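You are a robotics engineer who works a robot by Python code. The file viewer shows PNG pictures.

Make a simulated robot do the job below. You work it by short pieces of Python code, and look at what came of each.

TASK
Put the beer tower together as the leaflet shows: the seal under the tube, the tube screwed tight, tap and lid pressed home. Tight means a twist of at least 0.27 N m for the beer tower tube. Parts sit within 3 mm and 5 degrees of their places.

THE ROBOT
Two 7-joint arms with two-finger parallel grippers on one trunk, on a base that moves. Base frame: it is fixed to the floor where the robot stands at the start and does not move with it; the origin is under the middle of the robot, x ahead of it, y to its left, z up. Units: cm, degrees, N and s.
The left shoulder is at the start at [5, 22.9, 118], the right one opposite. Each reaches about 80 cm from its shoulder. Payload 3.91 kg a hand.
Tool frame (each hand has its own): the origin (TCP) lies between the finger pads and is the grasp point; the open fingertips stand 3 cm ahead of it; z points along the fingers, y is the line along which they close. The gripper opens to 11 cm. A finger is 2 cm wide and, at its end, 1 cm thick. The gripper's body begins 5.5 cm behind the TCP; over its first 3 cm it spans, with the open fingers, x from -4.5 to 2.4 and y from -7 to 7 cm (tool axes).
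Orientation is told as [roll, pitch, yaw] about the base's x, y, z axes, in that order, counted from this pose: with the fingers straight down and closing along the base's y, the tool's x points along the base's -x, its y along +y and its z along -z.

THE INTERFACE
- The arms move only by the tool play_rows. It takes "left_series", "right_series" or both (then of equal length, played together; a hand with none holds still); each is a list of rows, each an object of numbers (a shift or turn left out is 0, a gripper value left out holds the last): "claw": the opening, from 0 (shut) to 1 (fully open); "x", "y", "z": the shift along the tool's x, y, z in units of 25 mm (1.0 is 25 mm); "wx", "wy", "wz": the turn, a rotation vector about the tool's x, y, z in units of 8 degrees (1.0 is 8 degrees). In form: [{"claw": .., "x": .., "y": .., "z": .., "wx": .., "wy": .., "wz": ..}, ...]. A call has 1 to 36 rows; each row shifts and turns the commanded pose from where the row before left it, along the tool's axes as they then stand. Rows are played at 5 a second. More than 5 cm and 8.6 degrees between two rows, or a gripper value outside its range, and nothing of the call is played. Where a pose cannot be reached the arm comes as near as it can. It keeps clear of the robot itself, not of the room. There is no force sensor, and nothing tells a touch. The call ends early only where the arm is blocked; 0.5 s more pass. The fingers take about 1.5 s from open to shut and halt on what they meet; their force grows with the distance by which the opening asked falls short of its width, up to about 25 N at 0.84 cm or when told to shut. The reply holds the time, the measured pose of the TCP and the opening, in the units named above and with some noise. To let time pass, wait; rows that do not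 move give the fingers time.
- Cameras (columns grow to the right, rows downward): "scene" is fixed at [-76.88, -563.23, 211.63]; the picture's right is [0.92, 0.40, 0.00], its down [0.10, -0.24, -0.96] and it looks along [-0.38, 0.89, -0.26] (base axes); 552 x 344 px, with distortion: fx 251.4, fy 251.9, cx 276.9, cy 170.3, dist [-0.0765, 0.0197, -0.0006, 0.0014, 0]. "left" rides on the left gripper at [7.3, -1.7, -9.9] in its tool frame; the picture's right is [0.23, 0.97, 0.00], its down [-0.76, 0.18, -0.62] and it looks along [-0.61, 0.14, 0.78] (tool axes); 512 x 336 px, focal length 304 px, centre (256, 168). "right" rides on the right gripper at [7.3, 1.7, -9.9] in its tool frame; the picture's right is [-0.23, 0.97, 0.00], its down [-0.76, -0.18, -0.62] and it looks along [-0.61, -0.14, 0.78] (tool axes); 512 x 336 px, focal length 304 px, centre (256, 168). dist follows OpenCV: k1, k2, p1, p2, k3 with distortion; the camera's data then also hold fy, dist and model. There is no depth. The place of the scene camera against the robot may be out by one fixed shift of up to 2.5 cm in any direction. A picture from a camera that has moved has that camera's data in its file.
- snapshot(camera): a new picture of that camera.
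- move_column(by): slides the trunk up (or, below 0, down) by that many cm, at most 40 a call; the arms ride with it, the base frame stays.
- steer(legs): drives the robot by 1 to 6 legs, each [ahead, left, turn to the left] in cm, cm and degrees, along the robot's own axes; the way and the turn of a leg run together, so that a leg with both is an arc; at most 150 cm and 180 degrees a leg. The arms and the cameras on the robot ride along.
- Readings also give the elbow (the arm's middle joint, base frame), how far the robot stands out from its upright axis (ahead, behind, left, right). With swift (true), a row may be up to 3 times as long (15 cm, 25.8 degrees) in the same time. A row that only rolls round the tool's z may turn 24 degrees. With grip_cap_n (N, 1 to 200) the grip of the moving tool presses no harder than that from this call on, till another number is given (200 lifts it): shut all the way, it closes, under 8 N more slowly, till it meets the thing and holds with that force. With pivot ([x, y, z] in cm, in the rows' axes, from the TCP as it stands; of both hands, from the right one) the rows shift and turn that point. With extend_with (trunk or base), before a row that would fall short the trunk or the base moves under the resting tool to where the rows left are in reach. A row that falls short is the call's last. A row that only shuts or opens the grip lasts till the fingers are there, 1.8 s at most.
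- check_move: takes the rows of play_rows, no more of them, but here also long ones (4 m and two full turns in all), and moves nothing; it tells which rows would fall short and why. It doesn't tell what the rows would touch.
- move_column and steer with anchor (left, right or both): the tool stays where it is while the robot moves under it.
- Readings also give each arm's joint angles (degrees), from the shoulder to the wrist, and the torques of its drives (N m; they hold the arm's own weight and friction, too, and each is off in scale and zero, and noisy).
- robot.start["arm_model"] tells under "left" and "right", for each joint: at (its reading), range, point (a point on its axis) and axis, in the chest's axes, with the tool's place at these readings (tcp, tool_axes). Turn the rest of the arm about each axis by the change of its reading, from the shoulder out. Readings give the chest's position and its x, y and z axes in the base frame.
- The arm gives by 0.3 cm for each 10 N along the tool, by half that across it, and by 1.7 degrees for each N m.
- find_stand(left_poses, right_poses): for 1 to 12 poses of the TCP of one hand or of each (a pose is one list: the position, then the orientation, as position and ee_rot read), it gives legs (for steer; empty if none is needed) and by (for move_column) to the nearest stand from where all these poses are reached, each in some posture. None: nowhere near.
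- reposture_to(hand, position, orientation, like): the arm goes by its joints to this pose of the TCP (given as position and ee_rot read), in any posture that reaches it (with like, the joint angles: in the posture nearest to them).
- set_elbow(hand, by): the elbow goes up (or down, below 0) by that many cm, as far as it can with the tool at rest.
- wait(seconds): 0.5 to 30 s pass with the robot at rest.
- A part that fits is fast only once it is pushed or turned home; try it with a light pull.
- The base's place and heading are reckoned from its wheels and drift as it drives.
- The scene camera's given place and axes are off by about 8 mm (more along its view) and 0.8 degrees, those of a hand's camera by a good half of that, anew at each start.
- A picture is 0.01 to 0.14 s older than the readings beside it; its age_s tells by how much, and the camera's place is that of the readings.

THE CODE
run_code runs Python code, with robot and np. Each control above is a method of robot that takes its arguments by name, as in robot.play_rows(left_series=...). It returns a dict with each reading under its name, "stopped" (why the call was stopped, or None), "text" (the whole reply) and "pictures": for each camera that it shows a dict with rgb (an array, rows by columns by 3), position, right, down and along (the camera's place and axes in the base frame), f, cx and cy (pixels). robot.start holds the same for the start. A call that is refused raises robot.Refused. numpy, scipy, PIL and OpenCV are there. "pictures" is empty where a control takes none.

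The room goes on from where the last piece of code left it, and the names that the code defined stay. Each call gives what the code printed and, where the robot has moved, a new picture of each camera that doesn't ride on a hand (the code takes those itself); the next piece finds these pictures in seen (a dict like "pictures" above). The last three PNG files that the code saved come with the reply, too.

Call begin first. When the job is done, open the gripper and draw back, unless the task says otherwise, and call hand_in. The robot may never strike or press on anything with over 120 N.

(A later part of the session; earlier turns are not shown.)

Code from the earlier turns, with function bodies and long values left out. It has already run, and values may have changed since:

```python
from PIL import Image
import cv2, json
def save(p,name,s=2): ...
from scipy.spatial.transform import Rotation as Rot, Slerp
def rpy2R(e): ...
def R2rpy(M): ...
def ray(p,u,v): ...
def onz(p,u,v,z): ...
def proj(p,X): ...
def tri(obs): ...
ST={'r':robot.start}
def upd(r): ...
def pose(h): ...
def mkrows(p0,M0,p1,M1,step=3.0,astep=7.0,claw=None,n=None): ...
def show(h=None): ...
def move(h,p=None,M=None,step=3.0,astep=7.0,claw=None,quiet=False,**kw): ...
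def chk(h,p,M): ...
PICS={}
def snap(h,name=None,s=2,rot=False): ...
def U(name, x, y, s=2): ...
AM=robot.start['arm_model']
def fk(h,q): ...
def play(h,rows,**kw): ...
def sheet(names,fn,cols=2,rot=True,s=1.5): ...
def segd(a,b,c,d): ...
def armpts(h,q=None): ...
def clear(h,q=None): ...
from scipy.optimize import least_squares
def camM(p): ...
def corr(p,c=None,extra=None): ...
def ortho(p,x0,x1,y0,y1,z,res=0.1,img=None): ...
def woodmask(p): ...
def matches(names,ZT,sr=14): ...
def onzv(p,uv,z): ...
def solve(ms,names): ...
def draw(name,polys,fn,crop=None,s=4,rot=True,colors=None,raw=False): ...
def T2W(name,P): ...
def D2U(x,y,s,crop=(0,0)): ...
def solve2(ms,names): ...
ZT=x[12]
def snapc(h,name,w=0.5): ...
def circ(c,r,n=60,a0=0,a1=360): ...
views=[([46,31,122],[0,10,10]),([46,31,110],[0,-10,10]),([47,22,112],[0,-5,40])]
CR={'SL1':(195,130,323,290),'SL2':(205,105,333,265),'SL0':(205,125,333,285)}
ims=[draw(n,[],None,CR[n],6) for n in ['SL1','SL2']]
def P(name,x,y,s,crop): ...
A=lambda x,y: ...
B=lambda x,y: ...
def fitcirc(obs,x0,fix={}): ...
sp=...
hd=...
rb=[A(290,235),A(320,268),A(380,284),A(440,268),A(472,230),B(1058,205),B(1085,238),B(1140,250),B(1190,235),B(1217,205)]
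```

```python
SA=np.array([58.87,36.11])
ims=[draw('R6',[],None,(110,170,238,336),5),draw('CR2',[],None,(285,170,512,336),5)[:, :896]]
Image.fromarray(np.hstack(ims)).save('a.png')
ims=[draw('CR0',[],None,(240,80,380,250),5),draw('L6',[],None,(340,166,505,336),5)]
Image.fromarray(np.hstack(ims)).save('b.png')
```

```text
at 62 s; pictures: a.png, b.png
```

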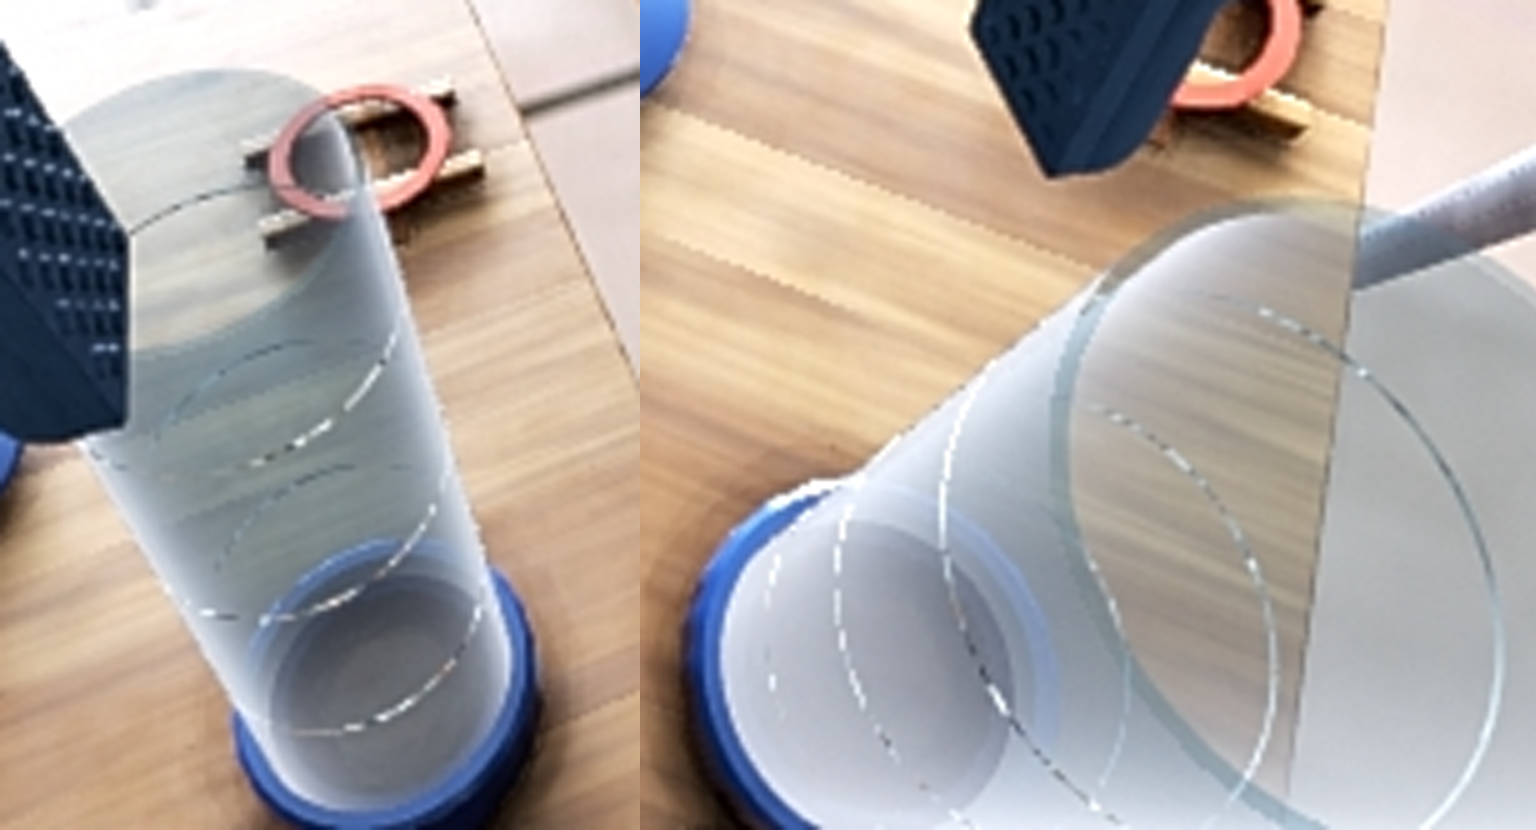

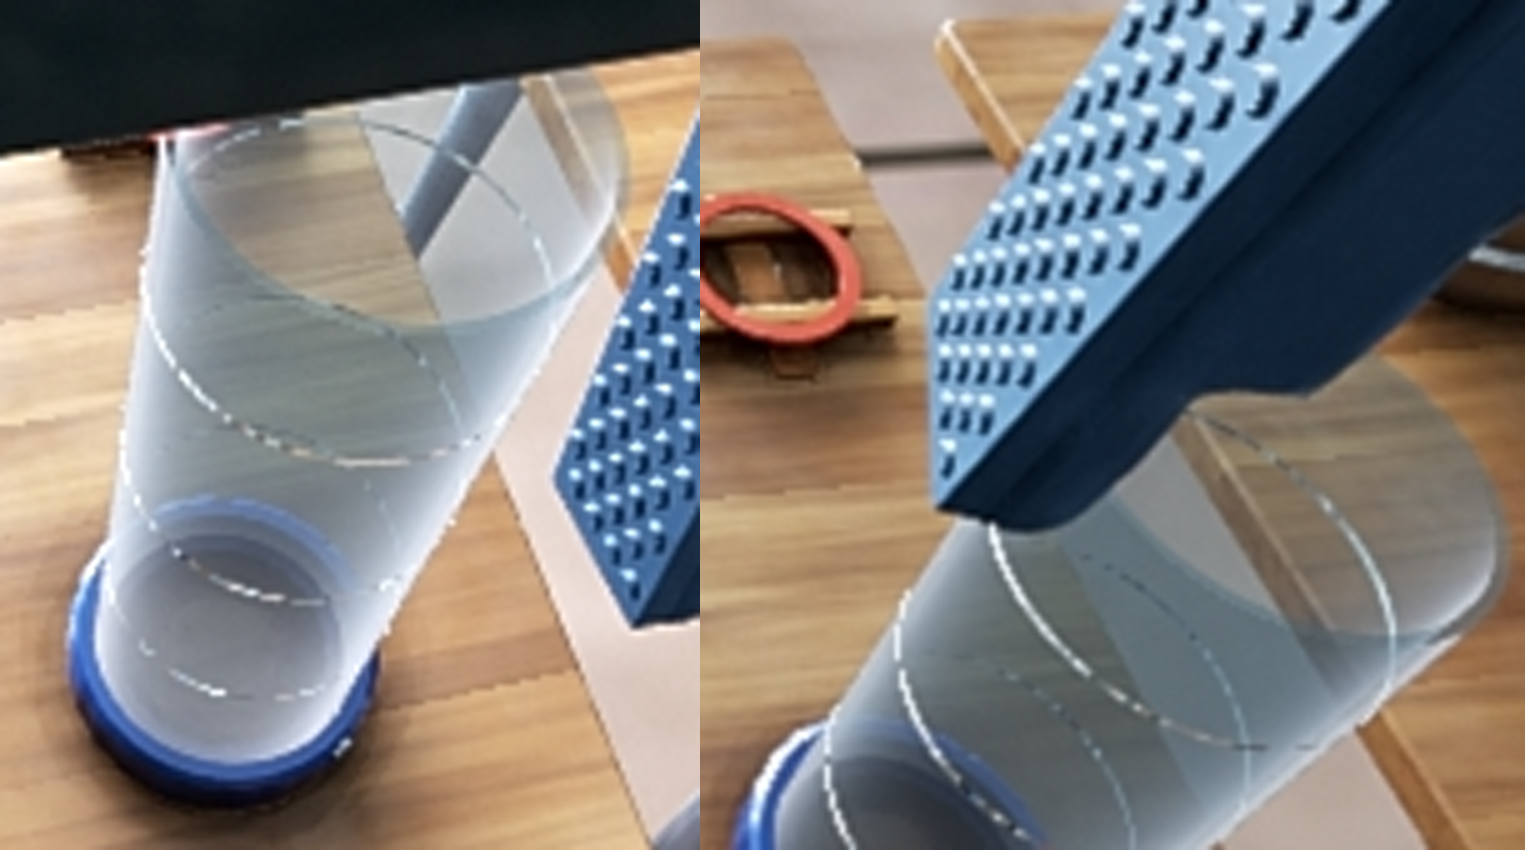

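```python
A=lambda x,y:P('R6',x,y,5,(110,170));B=lambda x,y:P('CR2',x-640,y,5,(285,170));C=lambda x,y:P('CR0',x,y,5,(240,80));D=lambda x,y:P('L6',x-700,y,5,(340,166))
top=[A(70,118),A(140,82),A(220,68),A(300,88),A(362,160),B(1300,196),B(1180,219),B(1100,285),B(1052,400),B(1062,520),B(1130,680),B(1470,254),C(598,72),C(628,150),C(620,220),D(1380,358),D(1470,440),D(1506,540)]
print('tube top outer',fitcirc(top,[67,-7.5,105,4.5]))
topi=[A(200,345),A(300,280),B(1070,430),B(1085,550),B(1150,680),B(1280,810),C(200,215),C(300,290),C(440,323),C(550,290),D(1130,510),D(1250,607),D(1380,636)]
print('tube top inner',fitcirc(topi,[67,-7.5,105,4.2]))
bot=[A(280,775),A(350,808),A(440,790),A(505,700),B(722,660),B(745,570),B(760,770),B(820,825),C(96,660),C(130,730),C(220,762),C(310,740),C(100,600)]
print('tube at collar top',fitcirc(bot,[67,-7.5,76,4.5]))
col=[A(236,735),A(275,805),A(470,812),A(525,720),A(530,630),B(700,650),B(725,555),B(720,760),C(76,650),C(115,740),C(220,786),C(320,760),C(365,700),C(85,580)]
print('collar top outer',fitcirc(col,[67,-7.5,76,5.3]))
ims=[draw('CL2',[],None,(160,215,250,305),6),draw('CR2',[],None,(225,130,315,220),6),draw('SL2',[],None,(395,230,485,320),6)]
Image.fromarray(np.hstack(ims)).save('b.png')
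```

```text
tube top outer (array([ 66.04,  -7.55, 105.76,   4.99]), array([-0.04,  0.08,  0.08, -0.08,  0.08, -0.  ,  0.03,  0.03,  0.05,
       -0.03, -0.01, -0.2 ,  0.1 ,  0.01, -0.03, -0.01,  0.08, -0.13]))
tube top inner (array([ 66.1 ,  -7.6 , 105.75,   4.79]), array([ 0.14, -0.01,  0.01,  0.02,  0.01,  0.03,  0.08, -0.08,  0.01,
       -0.02, -0.09,  0.03, -0.14]))
tube at collar top (array([66.19, -7.59, 76.25,  4.95]), array([-0.06, -0.24, -0.02, -0.04,  0.02,  0.05, -0.02, -0.02,  0.  ,
        0.26, -0.01,  0.15, -0.08]))
collar top outer (array([66.18, -7.69, 75.92,  5.82]), array([ 0.2 , -0.11,  0.28, -0.08, -0.02, -0.11,  0.04,  0.01, -0.11,
        0.03, -0.09, -0.03, -0.04,  0.02]))
at 62 s; pictures: b.png
```

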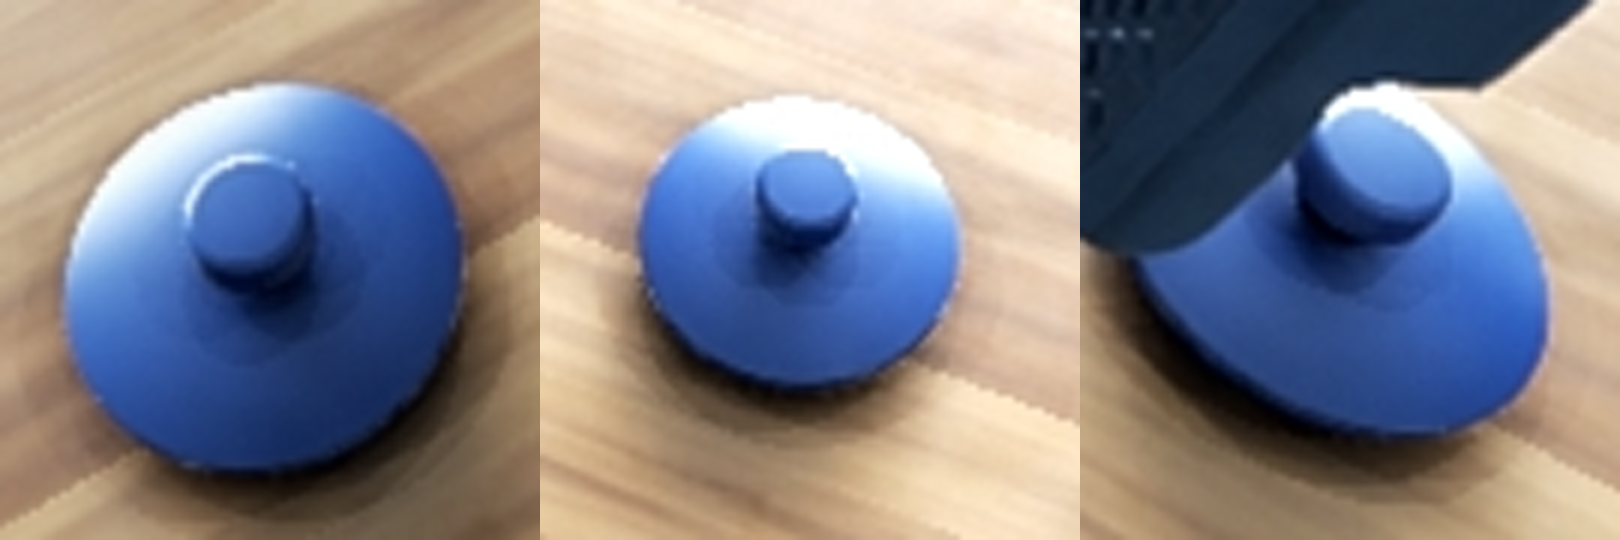

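```python
A=lambda x,y:P('CL2',x,y,6,(160,215));B=lambda x,y:P('CR2',x-540,y,6,(225,130));C=lambda x,y:P('SL2',x-1080,y,6,(395,230))
rim=[A(65,290),A(110,175),A(200,100),A(290,83),A(400,130),A(465,250),A(420,380),A(260,467),A(130,430),B(640,230),B(700,130),B(810,95),B(920,150),B(960,245),B(900,352),B(800,384),B(690,340),C(1480,150),C(1548,300),C(1510,405),C(1420,433),C(1280,405),C(1170,320)]
print('lid rim',fitcirc(rim,[78,15,76,5]))
kn=[A(187,215),A(250,157),A(312,210),A(250,277),B(757,187),B(805,148),B(856,187),B(806,226),C(1450,175),C(1370,105),C(1308,140),C(1390,213)]
print('knob',fitcirc(kn,[78,15,78,1.5]))
TUBE=np.array([66.1,-7.58])
OBS={'rod':(np.r_[SA,98.],np.r_[SA,119.],1.5),'tube':(np.r_[TUBE,76.],np.r_[TUBE,104.],5.)}
# fast kinematics
def rotm(a,t):
    K=np.array([[0,-a[2],a[1]],[a[2],0,-a[0]],[-a[1],a[0],0]]);return np.eye(3)+np.sin(t)*K+(1-np.cos(t))*K@K
KIN={h:(np.array([np.array(a)/np.linalg.norm(a) for a in AM[h]['axis']]),np.array(AM[h]['point']),np.array(AM[h]['at']),np.array(AM[h]['tcp']),np.array(AM[h]['tool_axes']).T,np.array(AM[h]['range'])) for h in AM}
def fkj(h,q):
    ax,pt,at,tcp,TA,_=KIN[h];Rm=np.eye(3);t=np.zeros(3);pts=[];axs=[]
    for i in range(7):
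        pts.append(Rm@pt[i]+t);axs.append(Rm@ax[i]);Rr=rotm(ax[i],np.radians(q[i]-at[i]))
        t=Rm@(pt[i]-Rr@pt[i])+t;Rm=Rm@Rr
    p=Rm@tcp+t;pts=np.array(pts);axs=np.array(axs)
    return p,Rm@TA,pts,np.vstack([np.cross(axs,p-pts).T,axs.T])
def ik(h,p,M,q0,marg=3,it=80):
    rg=KIN[h][5];q=np.array(q0,float);Wt=np.array([1,1,1,20,20,20.])
    for k in range(it):
        pp,MM,pts,J=fkj(h,q);e=np.r_[p-pp,Rot.from_matrix(M@MM.T).as_rotvec()]*Wt
        if np.linalg.norm(e)<0.03: return q
        J=J*Wt[:,None];dq=J.T@np.linalg.solve(J@J.T+2*np.eye(6),e)
        at=((q<=rg[:,0]+marg+1e-6)&(dq<0))|((q>=rg[:,1]-marg-1e-6)&(dq>0))
        if at.any(): J[:,at]=0;dq=J.T@np.linalg.solve(J@J.T+2*np.eye(6),e)
        dq=np.degrees(dq);dq*=min(1,20/max(1e-9,np.abs(dq).max()));q=np.clip(q+dq,rg[:,0]+marg,rg[:,1]-marg)
    return None
def Rz(a): return Rot.from_euler('z',a,degrees=True).as_matrix()
def chest_now():
    r=ST['r'];return np.array(r['chest position']),r['robot x, y, heading'][2]
def iks(h,p,M,ch=None,n=25,seed=0,pr=True):
    c,hd=ch if ch is not None else chest_now();c=np.array(c,float);C=Rz(hd);rs=np.random.RandomState(seed);rg=KIN[h][5];out=[]
    for k in range(n):
        q=ik(h,C.T@(np.array(p)-c),C.T@M,rg[:,0]+(rg[:,1]-rg[:,0])*rs.uniform(.1,.9,7))
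        if q is None or any(np.abs(q-o).max()<14 for o in out): continue
        out.append(q)
    out.sort(key=lambda q:fkj(h,q)[2][3][2])
    if pr:
        for q in out:
            pp,MM,pts,_=fkj(h,q);s,e,w,t=[C@x+c for x in (pts[1],pts[3],pts[5],pp)]
            print(q.round(0),'marg',round(min((q-rg[:,0]).min(),(rg[:,1]-q).min())),'elb',e.round(0),{k:[round(segd(a,b,o[0],o[1])-o[2]) for a,b in ((s,e),(e,w),(w,t))] for k,o in OBS.items()})
    return out
def side(yaw,down,camup=True):
    z=np.array([np.cos(np.radians(yaw))*np.cos(np.radians(down)),np.sin(np.radians(yaw))*np.cos(np.radians(down)),-np.sin(np.radians(down))])
    y=np.array([np.sin(np.radians(yaw)),-np.cos(np.radians(yaw)),0])*(1 if camup else -1)
    return np.stack([np.cross(y,z),y,z],1)
TA=np.radians(20);UU=np.array([np.cos(TA),np.sin(TA),0]);VV=np.array([-np.sin(TA),np.cos(TA),0]);ZZ=np.array([0,0,1.])
def uv(u,v,z): return u*UU+v*VV+z*ZZ
RING=np.array([95.8,-2.6,75.4]);print(RING@UU,RING@VV,np.r_[TUBE,0]@UU,np.r_[TUBE,0]@VV,np.r_[SA,0]@UU,np.r_[SA,0]@VV)
M=side(32,30);print(M)
for ch in [(uv(18,-25,112),20),(uv(18,-25,104),20),(uv(18,-25,110),35)]:
    print(ch);iks('right',RING-M[:,2]*2.7+[0,0,.3],M,ch)
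```

```text
lid rim (array([78.41, 16.29, 74.99,  5.46]), array([-0.06, -0.11,  0.05,  0.04, -0.16,  0.06,  0.02, -0.05, -0.09,
       -0.02, -0.1 ,  0.21,  0.01, -0.08, -0.18, -0.02, -0.04,  0.14,
       -0.02,  0.05,  0.  ,  0.18,  0.16]))
knob (array([78.18, 16.25, 78.66,  1.57]), array([-0.03,  0.06,  0.12,  0.08,  0.01, -0.13,  0.01, -0.14,  0.02,
       -0.01,  0.13, -0.12]))
89.13330069864328 -35.20873054464243 59.52116954753998 -29.730401539383887 67.67005196115633 13.797574698997035
[[ 0.42  0.53  0.73]
 [ 0.26 -0.85  0.46]
 [ 0.87  0.   -0.5 ]]
(array([ 25.46, -17.34, 112.  ]), 20)
[  35.    4.  -26.   60.    4.  -32. -165.] marg 7 elb [ 57. -32.  88.] {'rod': [67, 53, 53], 'tube': [21, 8, 10]}
[ 33. -19.  16.  60.   0. -33. 151.] marg 4 elb [ 51. -22.  88.] {'rod': [58, 52, 53], 'tube': [16, 4, 10]}
[  49.   17.  -64.   60.    5.  -31. -125.] marg 40 elb [ 63. -36.  93.] {'rod': [71, 53, 53], 'tube': [24, 9, 10]}
[  67.   20. -100.   60.    5.  -29.  -90.] marg 43 elb [ 67. -36. 100.] {'rod': [71, 53, 53], 'tube': [23, 9, 10]}
[  76.   17. -118.   60.    3.  -28.  -71.] marg 29 elb [ 68. -34. 104.] {'rod': [69, 53, 53], 'tube': [22, 9, 10]}
[  82.   12. -134.   60.    2.  -28.  -54.] marg 13 elb [ 68. -32. 106.] {'rod': [67, 53, 53], 'tube': [19, 9, 10]}
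(array([ 25.46, -17.34, 104.  ]), 20)
[ 34. -19.  10.  72.  -4. -47. 159.] marg 4 elb [ 52. -22.  81.] {'rod': [59, 53, 53], 'tube': [15, 4, 10]}
[  39.    7.  -28.   72.    7.  -46. -162.] marg 10 elb [ 58. -33.  81.] {'rod': [69, 53, 53], 'tube': [21, 8, 10]}
[  46.   17.  -47.   72.   12.  -44. -145.] marg 27 elb [ 62. -37.  84.] {'rod': [72, 53, 53], 'tube': [24, 9, 10]}
[  60.   24.  -73.   72.   16.  -40. -122.] marg 47 elb [ 66. -39.  90.] {'rod': [73, 53, 53], 'tube': [26, 9, 10]}
[  74.   25.  -98.   72.   17.  -36. -101.] marg 48 elb [ 68. -39.  96.] {'rod': [73, 53, 53], 'tube': [26, 10, 10]}
[  93.   17. -132.   72.   14.  -30.  -65.] marg 15 elb [ 69. -34. 104.] {'rod': [69, 53, 53], 'tube': [22, 10, 10]}
[  98.   12. -144.   72.   11.  -29.  -50.] marg 3 elb [ 68. -32. 107.] {'rod': [67, 53, 53], 'tube': [19, 9, 10]}
(array([ 25.46, -17.34, 110.  ]), 35)
[  21.   16.  -11.   82.    4.  -42. -163.] marg 9 elb [ 58. -33.  83.] {'rod': [68, 53, 53], 'tube': [21, 8, 10]}
[ 28. -19.  34.  82.   2. -44. 142.] marg 4 elb [ 50. -17.  85.] {'rod': [54, 51, 53], 'tube': [13, 2, 10]}
[  25.   26.  -25.   82.    4.  -41. -146.] marg 26 elb [ 61. -36.  85.] {'rod': [69, 53, 53], 'tube': [24, 9, 10]}
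[  33.   37.  -45.   82.    4.  -40. -126.] marg 46 elb [ 65. -39.  89.] {'rod': [70, 53, 53], 'tube': [25, 9, 10]}
[  52.   45.  -77.   82.    2.  -40. -100.] marg 62 elb [ 70. -39.  96.] {'rod': [70, 53, 53], 'tube': [25, 10, 10]}
[ 65.  45. -96.  82.   1. -39. -85.] marg 51 elb [ 72. -38. 100.] {'rod': [70, 53, 53], 'tube': [24, 10, 10]}
[  93.   33. -144.   82.   -2.  -39.  -44.] marg 3 elb [ 74. -31. 110.] {'rod': [66, 53, 53], 'tube': [19, 10, 10]}
at 62 s; pictures: none, as the robot has not moved
```

```python
print('other table corner',onz(corr(PICS['CR0']),*D2U(637,394,1.5),ZT),'our corner',onz(corr(PICS['CR0']),*D2U(560,398,1.5),ZT))
move('left',[43,22,124],[0,-10,0])
move('left',[41,22,126],[0,-15,0])
r=upd(robot.steer(legs=[[0,-17.3,0],[0,0,20]]));print(r['robot x, y, heading'],r['stopped'])
x,y,hd=r['robot x, y, heading'];d=Rz(hd).T@np.array([25.5-x,-17.3-y,0]);print(d)
r=upd(robot.steer(legs=[[float(d[0]),float(d[1]),0]]));print(r['text'])
```

```text
other table corner [ 59.8  -34.81  73.73] our corner [ 58.04 -25.11  73.73]
left [43.3, 22.08, 124.01] [0.0, -10.1, -0.1] w 10.99 q [119.4, 66.2, -83.1, 140.5, -65.8, 99.0, -103.3] elb [32.74, 50.06, 135.7]
left [41.01, 21.99, 126.16] [-0.1, -14.5, 0.0] w 10.99 q [125.9, 67.2, -80.4, 143.9, -61.1, 99.8, -100.2] elb [31.04, 50.5, 137.13]
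[14.93, -17.63, 20.4] None
[10.02 -3.38  0.  ]
t: 70.2
left_position: [42.46, 12.39, 126.25]
left_ee_rot: [-0.2, -14.6, 20.4]
left_grip_width: 10.99
left_joint angles: [125.9, 67.2, -80.4, 143.7, -61.2, 99.8, -100.3]
left_joint torques: [5.33, -3.13, 3.33, -4.4, -0.04, -0.1, -0.04]
left_elbow: [23.21, 35.7, 136.78]
right_position: [62.42, -27.35, 126.13]
right_ee_rot: [0.1, -10.0, 30.6]
right_grip_width: 10.98
right_joint angles: [126.3, 64.2, -90.4, 133.4, -64.8, 97.1, -118.9]
right_joint torques: [7.79, -3.81, 4.48, -3.47, -0.1, 0.03, -0.07]
right_elbow: [59.34, -58.32, 137.29]
trunk travel left (down, up): [-50.5, -0.2]
robot x, y, heading: [25.36, -17.32, 20.7]
stands out: [34.5, 29.5, 56.5, 55.7]
chest position: [25.91, -17.39, 128.53]
chest axes: [[0.9371, 0.349, -0.0007], [-0.349, 0.9371, 0.0003], [0.0008, 0.0, 1.0]]
at 70 s; pictures: scene
```

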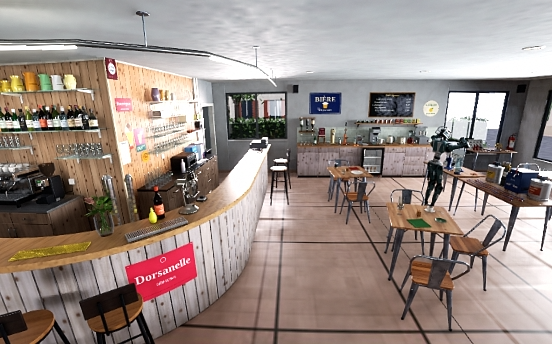

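```python
pt=uv(70,-44,124);print(pt)
sol=iks('right',pt,side(28,35))
```

```text
[ 80.83 -17.41 124.  ]
[  43.   16.  -12.  125. -161.  107.   18.] marg 3 elb [ 62. -37. 108.] {'rod': [71, 62, 57], 'tube': [25, 23, 22]}
[  42.  -20.    8.  125.  -12. -110.  159.] marg 3 elb [ 55. -20. 108.] {'rod': [55, 55, 57], 'tube': [12, 12, 22]}
[  55.   42.  -35.  125. -142.   93.   44.] marg 19 elb [ 65. -48. 116.] {'rod': [75, 62, 57], 'tube': [37, 30, 22]}
[  57.   43.  -36.  125.   39.  -92. -135.] marg 19 elb [ 65. -49. 117.] {'rod': [75, 62, 57], 'tube': [37, 30, 22]}
[  67.   50.  -49.  125. -136.   85.   53.] marg 19 elb [ 65. -52. 121.] {'rod': [75, 62, 57], 'tube': [40, 30, 22]}
[  71.   52.  -54.  125.   45.  -83. -125.] marg 19 elb [ 65. -52. 123.] {'rod': [75, 62, 57], 'tube': [40, 30, 22]}
[  90.   58.  -77.  125.   49.  -73. -116.] marg 19 elb [ 65. -54. 129.] {'rod': [75, 62, 57], 'tube': [42, 30, 22]}
[ -56.  125.   64.  125. -127.   59.   77.] marg 10 elb [ 63. -54. 138.] {'rod': [75, 62, 57], 'tube': [42, 30, 22]}
[ 135.   51. -129.  125. -126.   52.   83.] marg 18 elb [ 61. -53. 142.] {'rod': [75, 62, 57], 'tube': [42, 30, 22]}
at 70 s; pictures: none, as the robot has not moved
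```

```python
def repo(h,p,M,like=None):
    kw={} if like is None else dict(like=[float(a) for a in like])
    r=upd(robot.reposture_to(hand=h,position=[float(a) for a in p],orientation=[float(a) for a in R2rpy(M)],**kw))
    if r['stopped']: print('STOPPED',r['stopped'])
    show(h);return r
r=repo('right',pt,side(28,35),[90,58,-77,125,49,-73,-116])
snapc('right','G0');save(PICS['G0'],'a.png')
```

```text
right [80.81, -17.38, 124.48] [-0.2, 55.1, -152.2] w 10.98 q [91.2, 57.1, -76.8, 124.6, 50.4, -73.7, -116.7] elb [64.12, -54.06, 129.12]
at 76 s; pictures: scene, a.png
```

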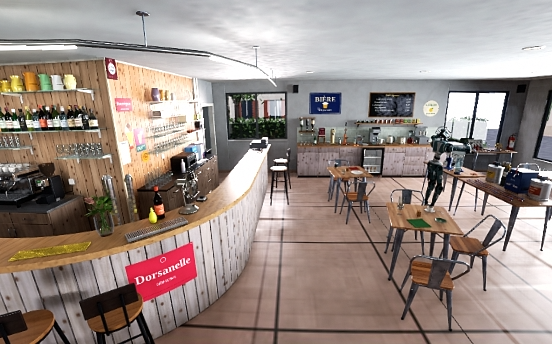

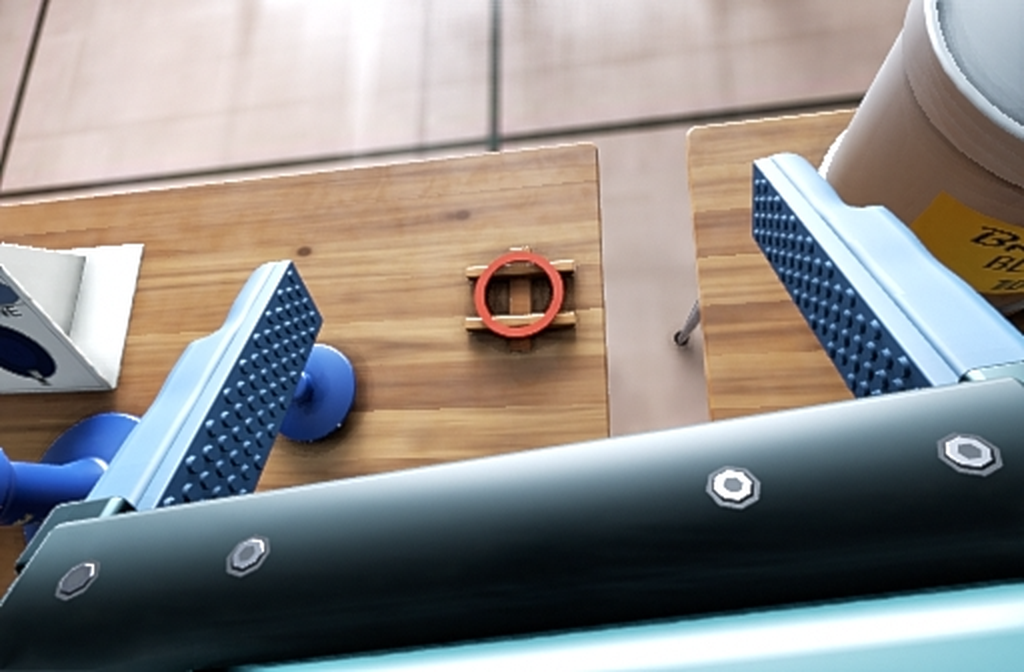

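```python
chk('left',[54,8,126],[0,-48,-45])
move('left',[54,8,126],[0,-48,-45]);print(clear('left'))
snapc('left','H0')
t,M=pose('right')
def box(t,M,xs,ys,zs):
    c=[[xs[0],ys[0]],[xs[1],ys[0]],[xs[1],ys[1]],[xs[0],ys[1]],[xs[0],ys[0]]]
    return [t+np.array([[a,b,z] for a,b in c])@M.T for z in zs]
draw('H0',box(t,M,(-4.5,2.4),(-7,7),(-5.5,-8.5))+[t+M@np.array([7.3,1.7,-9.9]),t+np.array([[0,0,3],[0,0,-19]])@M.T],'a.png',s=3);
```

```text
every row is in reach
left [53.75, 7.85, 126.38] [-0.4, -48.0, -44.7] w 10.99 q [47.8, 39.6, -9.6, 135.7, -88.3, 98.8, -172.4] elb [33.67, 30.85, 113.63]
{'rod': [np.float64(24.3), np.float64(22.6), np.float64(27.2)], 'tube': [np.float64(44.1), np.float64(42.4), np.float64(24.7)]}
at 80 s; pictures: scene, a.png
```

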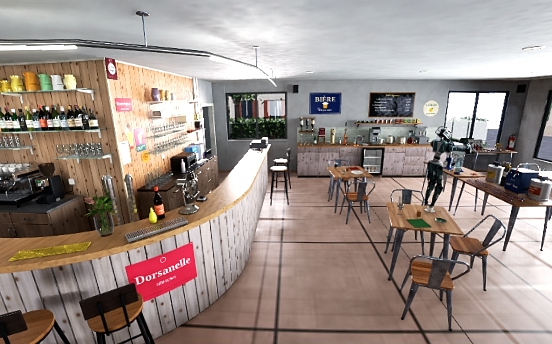

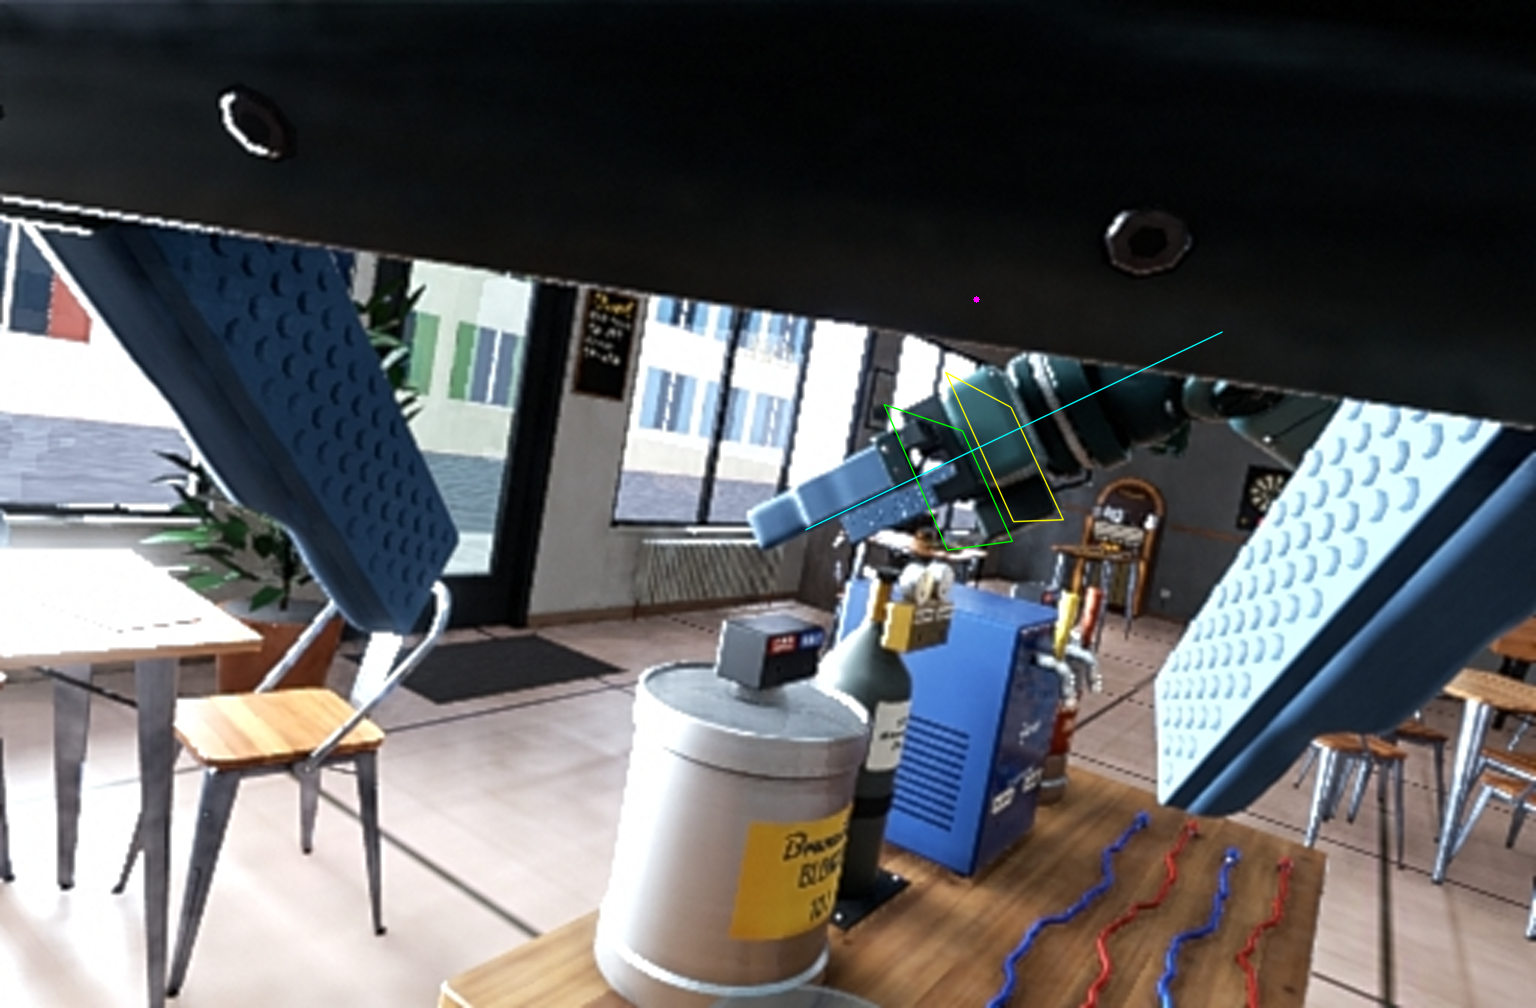

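```python
move('right',uv(76,-41,112),side(28,30));print(clear('right'))
snapc('right','G1');snapc('left','H1',0)
t,M=pose('right')
draw('H1',box(t,M,(-4.5,2.4),(-7,7),(-5.5,-8.5))+[t+M@np.array([7.3,1.7,-9.9]),t+np.array([[0,0,3],[0,0,-19]])@M.T],'a.png',(170,110,430,290),s=5);
save(PICS['G1'],'b.png')
```

```text
right [85.45, -12.6, 112.05] [0.8, 60.0, -151.6] w 10.98 q [73.8, 47.9, -83.4, 112.5, 22.1, -61.2, -107.6] elb [66.35, -50.03, 122.64]
{'rod': [np.float64(75.1), np.float64(56.2), np.float64(54.0)], 'tube': [np.float64(39.1), np.float64(17.2), np.float64(14.8)]}
at 83 s; pictures: scene, a.png, b.png
```

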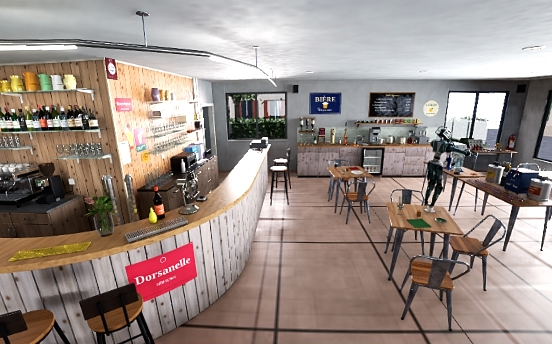

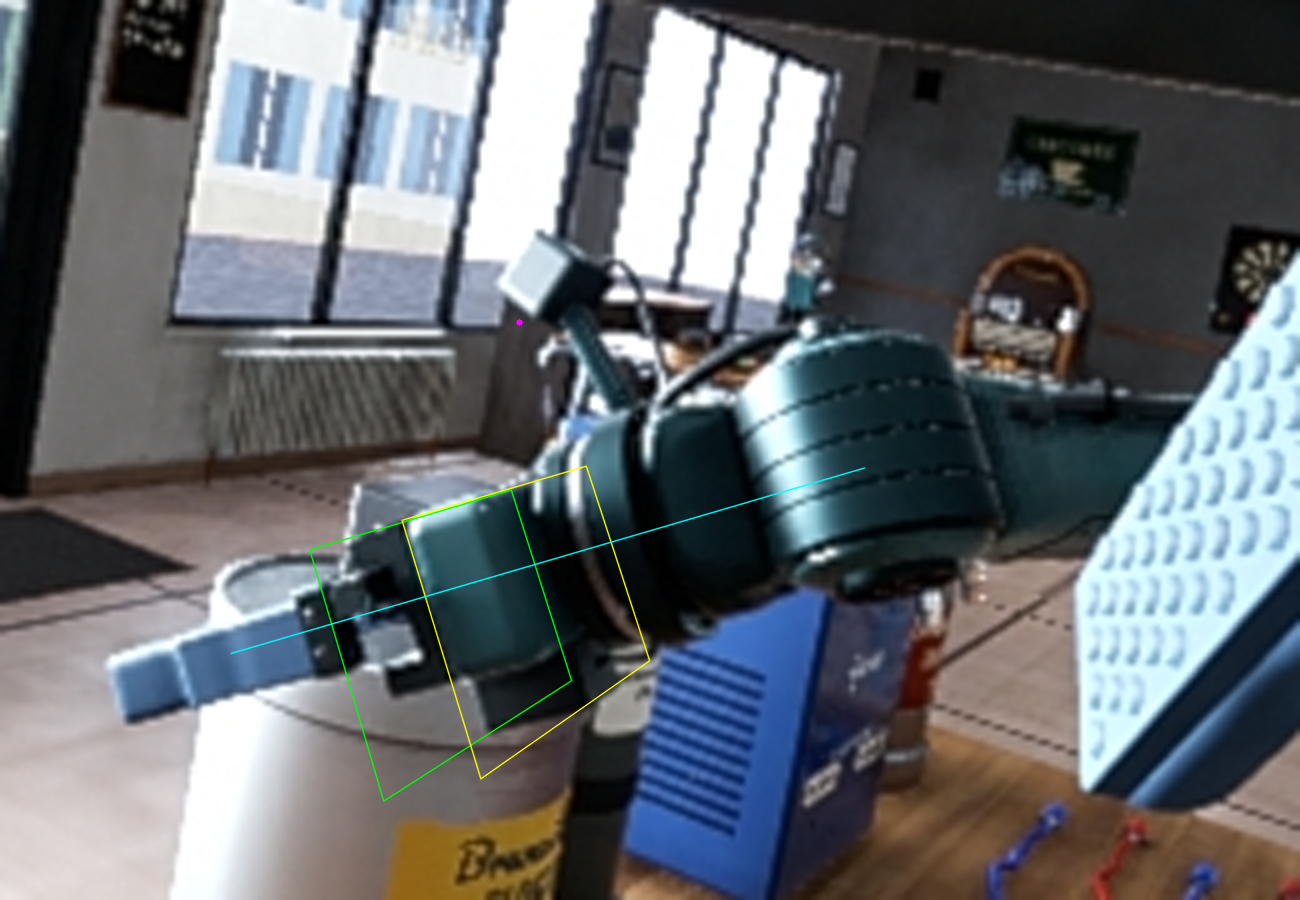

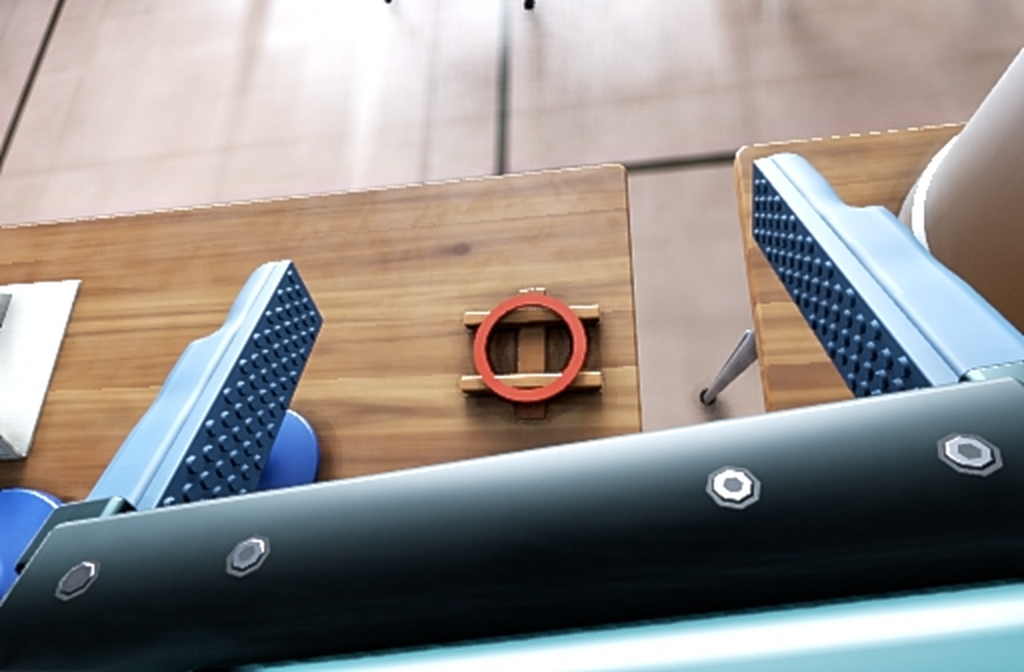

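```python
move('left',[52,16,130],[0,-30,-15])
move('right',uv(80,-39,114),side(30,30))
r=upd(robot.move_column(by=-16));print(r['stopped'],r['chest position']);show();print(clear('right'),clear('left'))
snapc('right','G2')
move('right',uv(84,-38,87),side(30,30));print(clear('right'))
snapc('right','G3');save(PICS['G3'],'b.png')
snapc('left','H2',0);save(PICS['H2']['rgb'][::-1,::-1].copy(),'a.png')
```

```text
left [52.18, 16.12, 129.81] [0.0, -30.4, -14.7] w 10.99 q [76.1, 59.5, -30.9, 129.2, -81.7, 105.1, -148.5] elb [28.65, 36.34, 126.17]
right [88.41, -9.35, 114.08] [-0.3, 59.8, -150.2] w 10.98 q [77.3, 42.1, -82.7, 103.1, 28.0, -57.2, -113.1] elb [67.7, -46.88, 123.58]
None [25.82, -17.38, 112.7]
left [52.15, 16.07, 113.87] [0.0, -30.3, -15.0] w 10.99 q [75.9, 59.7, -30.9, 129.3, -81.7, 104.8, -148.7] elb [28.67, 36.12, 110.21]
right [88.59, -9.33, 98.25] [-0.2, 60.0, -150.2] w 10.98 q [77.5, 42.2, -83.0, 103.1, 27.8, -57.0, -112.8] elb [67.49, -46.65, 107.34]
{'rod': [np.float64(74.5), np.float64(54.4), np.float64(52.8)], 'tube': [np.float64(32.3), np.float64(8.5), np.float64(8.5)]} {'rod': [np.float64(28.6), np.float64(22.7), np.float64(19.6)], 'tube': [np.float64(41.4), np.float64(38.7), np.float64(24.2)]}
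right [91.53, -6.81, 87.03] [-0.2, 60.0, -150.1] w 10.98 q [66.9, 33.3, -85.5, 85.4, 14.4, -45.1, -107.4] elb [66.81, -42.74, 102.07]
{'rod': [np.float64(74.3), np.float64(53.0), np.float64(52.5)], 'tube': [np.float64(29.3), np.float64(8.6), np.float64(8.6)]}
at 90 s; pictures: scene, b.png, a.png
```

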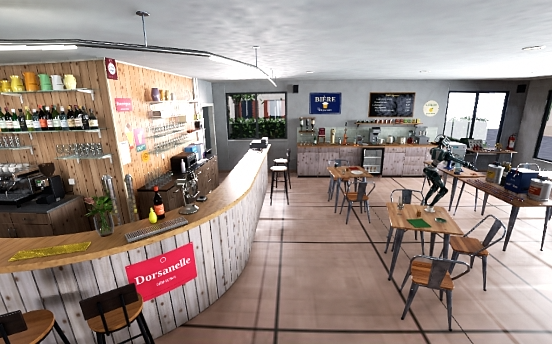

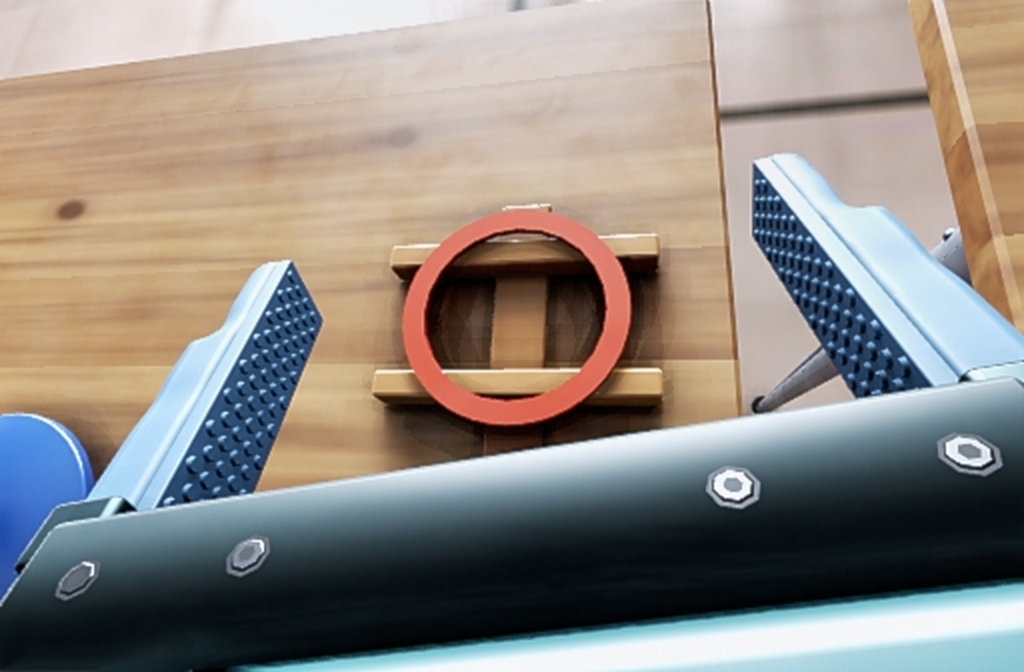

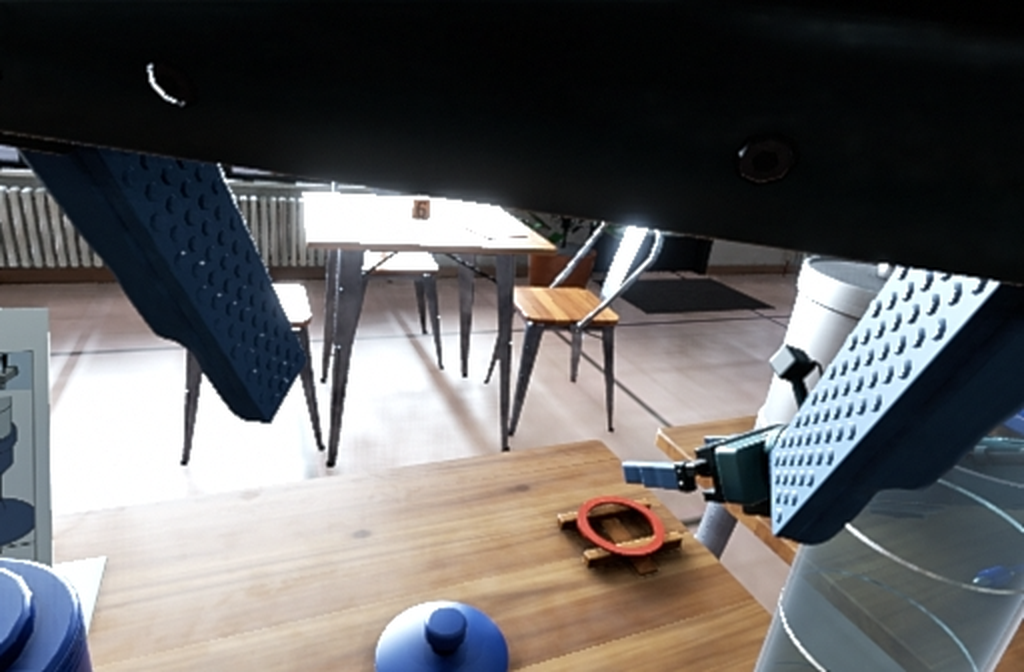

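```python
def redmask(p):
    im=cv2.resize(p['rgb'],None,fx=4,fy=4,interpolation=cv2.INTER_CUBIC).astype(float)
    r,g,b=im[...,0],im[...,1],im[...,2]
    return ((r-g)/(r+20)>0.36)&((g-b)/(r+20)<0.17)&(r>70)
def ringpts(name,c,rad=6.5):
    p=corr(PICS[name]);m=redmask(p).astype(np.uint8)
    roi=np.zeros_like(m);cv2.fillPoly(roi,[np.round((proj(p,circ(c,rad))+.5)*4).astype(np.int32)],1)
    m=cv2.morphologyEx(m*roi,cv2.MORPH_OPEN,np.ones((3,3)))
    cs,_=cv2.findContours(m,cv2.RETR_LIST,cv2.CHAIN_APPROX_NONE)
    pts=np.vstack([c_[:,0] for c_ in cs if len(c_)>80]);pts=(pts[::6]+.5)/4-.5
    return p,pts
def fitring(nms,x0,fix={},pr=True):
    # x: cx,cy,ztop,R,r,thick,tiltx,tilty
    data=[ringpts(n,x0[:3]) for n in nms];free=[i for i in range(8) if i not in fix]
    def full(y):
        x=np.array(x0,float);x[free]=y
        for k,v in fix.items(): x[k]=v
        return x
    def f(y):
        x=full(y);out=[];n=np.array([np.tan(np.radians(x[6])),np.tan(np.radians(x[7])),1]);n/=np.linalg.norm(n)
        for p,uv_ in data:
            d=p['along']+np.outer((uv_[:,0]-p['cx'])/p['f'],p['right'])+np.outer((uv_[:,1]-p['cy'])/p['f'],p['down'])
            rr=[]
            for c in (x[:3],x[:3]-n*x[5]):
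                t=((c-p['position'])@n)/(d@n);rr.append(np.linalg.norm(p['position']+d*t[:,None]-c,axis=1))
            eo=np.minimum(*rr)-x[3];ei=np.maximum(*rr)-x[4]
            out.append(np.where(np.abs(eo)<np.abs(ei),eo,ei)*p['f']/t)
        return np.concatenate(out)
    s=least_squares(f,np.array(x0,float)[free],loss='cauchy',f_scale=0.5)
    if pr: print(full(s.x),'med px',np.median(np.abs(s.fun)).round(2),len(s.fun))
    return full(s.x)
x0=[95.8,-2.6,75.4,4.8,3.7,0.4,0,0]
rg_=fitring(['G0','G1','G2','G3','H2'],x0,{6:0,7:0})
fitring(['G3','H2'],rg_,{6:0,7:0});fitring(['G3','G2','G1'],rg_,{6:0,7:0});fitring(['CL2','L6'],rg_,{6:0,7:0})
def ringpoly(x): return [circ(x[:3],x[3]),circ(x[:3],x[4]),circ(x[:3]-ZZ*x[5],x[3])]
a=draw('G3',ringpoly(rg_),None,(180,90,340,230),5,rot=False);b=draw('H2',ringpoly(rg_),None,(270,230,350,300),10)
Image.fromarray(np.hstack([a,b])).save('a.png')
```

```text
[95.68 -2.6  75.55  4.83  3.79 -0.    0.    0.  ] med px 0.51 1178
[95.74 -2.61 75.54  4.85  3.8   0.    0.    0.  ] med px 0.39 561
[95.69 -2.61 75.55  4.83  3.8   0.    0.    0.  ] med px 0.49 894
[94.66 -2.35 76.43  4.76  3.68 -0.09  0.    0.  ] med px 0.38 266
at 90 s; pictures: a.png
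```

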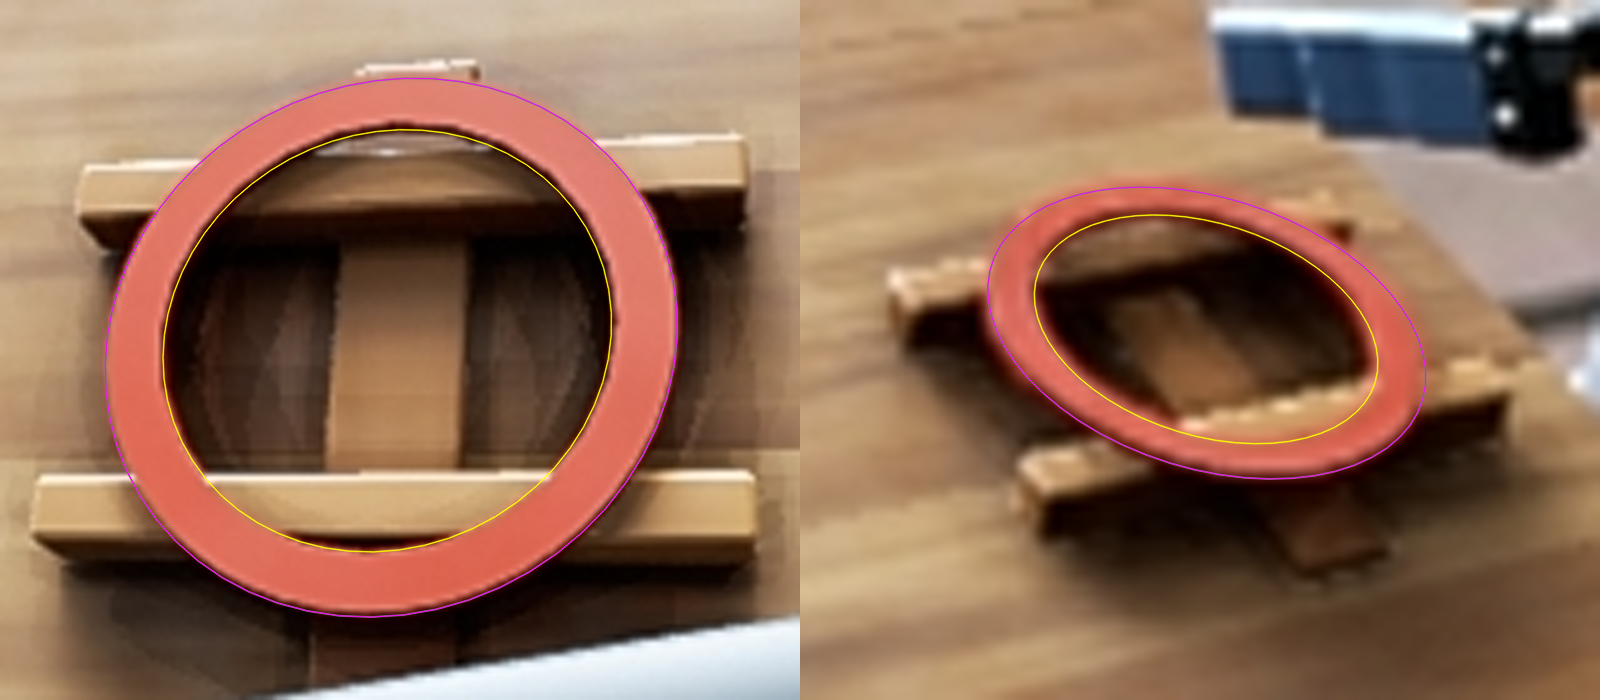

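```python
RING=np.array([95.71,-2.61,75.42]);YAW=31
Mg=side(YAW,30);hd=np.array([np.cos(np.radians(YAW)),np.sin(np.radians(YAW)),0])
pg=RING+hd*(0.45-2.1)+ZZ*(2.37-0.75)
def fine(h,p,M,tol=0.07,atol=0.3,n=3,**k):
    # move, then take out the remaining error
    move(h,p,M,quiet=True,**k)
    for i in range(n):
        upd(robot.wait(seconds=0.5));a,A_=pose(h)
        e=np.linalg.norm(a-p);ea=np.linalg.norm(Rot.from_matrix(A_.T@M).as_rotvec(degrees=True))
        if e<tol and ea<atol: break
        if e>1.0 or ea>3: print('large error',e,ea);break
        move(h,p,M,quiet=True)
    show(h);print('err',pose(h)[0]-p)
fine('right',pg+ZZ*2.5,Mg,step=1.5,tol=0.12);print(clear('right'))
snapc('right','G4');r4=fitring(['G4'],rg_,{3:4.83,5:0,6:0,7:0})
snapc('left','H3',0)
a=draw('G4',ringpoly(rg_),None,(60,40,460,300),2,rot=False);b=draw('H3',ringpoly(rg_),None,(270,200,400,304),5)
Image.fromarray(np.hstack([a,b])).save('a.png')
```

```text
right [94.23, -3.41, 79.56] [0.3, 60.2, -148.7] w 10.98 q [61.5, 21.3, -85.9, 62.9, 7.1, -32.9, -104.7] elb [66.46, -36.75, 98.78]
err [-0.07  0.05  0.02]
{'rod': [np.float64(71.5), np.float64(51.9), np.float64(51.9)], 'tube': [np.float64(24.2), np.float64(9.5), np.float64(9.8)]}
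[95.62 -2.68 75.58  4.83  3.81  0.    0.    0.  ] med px 0.68 534
at 95 s; pictures: scene, a.png
```

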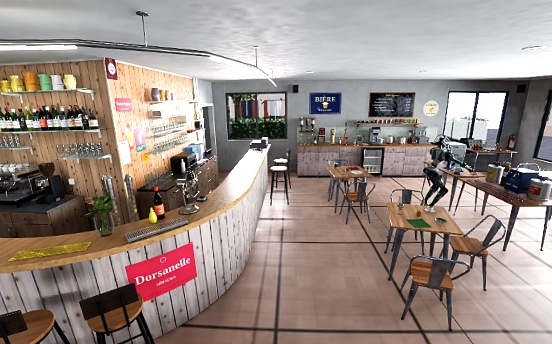

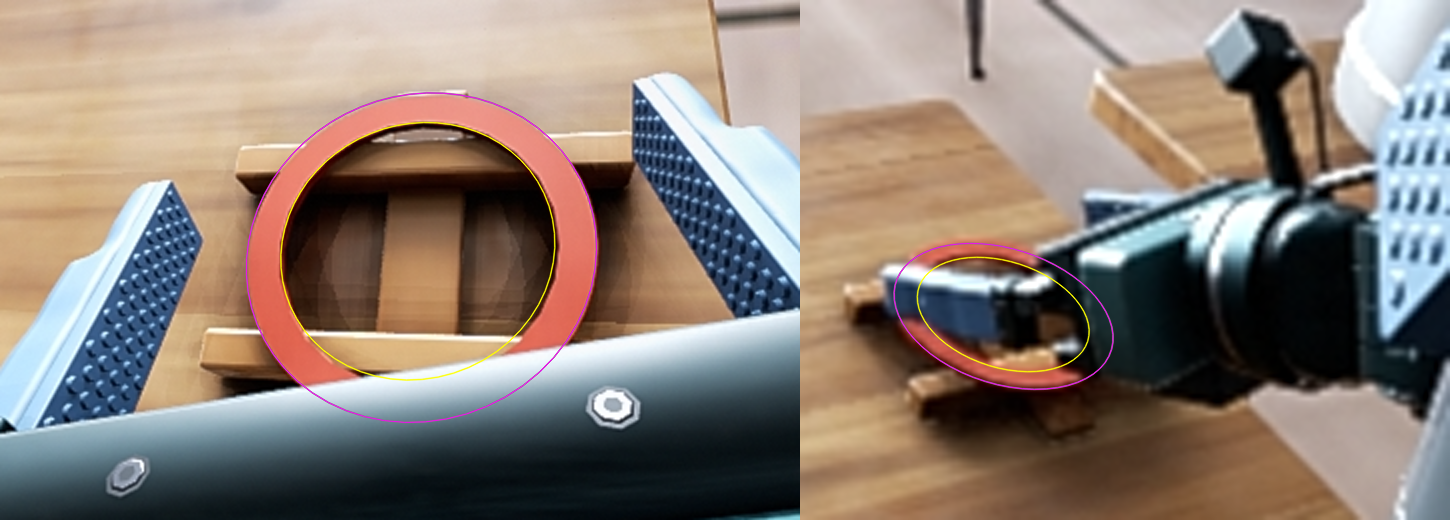

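```python
pg=pg+np.array([-0.05,-0.04,0])
fine('right',pg,Mg,step=0.6,tol=0.1)
snapc('right','G5',0)
def grip(h,c,cap=None,n=1):
    kw={} if cap is None else dict(grip_cap_n=cap)
    r=play(h,[dict(claw=c)]*n,**kw);print(h,'width',r[h+'_grip_width']);return r
grip('right',0.91)
grip('right',0,cap=12)
snapc('right','G6');show('right')
a=draw('G5',[],None,(60,40,460,300),2,rot=False);b=draw('G6',ringpoly(rg_),None,(60,40,460,300),2,rot=False)
Image.fromarray(np.hstack([a,b])).save('a.png')
```

```text
right [94.2, -3.29, 77.1] [0.2, 59.7, -148.7] w 10.98 q [59.4, 18.9, -85.6, 58.0, 4.4, -30.2, -103.2] elb [65.78, -35.44, 97.98]
err [-0.05  0.21  0.06]
right width 10.0
right width 9.34
right [94.19, -3.28, 77.11] [0.2, 59.7, -148.8] w 9.34 q [59.4, 18.9, -85.6, 58.0, 4.4, -30.2, -103.2] elb [65.39, -35.7, 97.14]
at 102 s; pictures: scene, a.png
```

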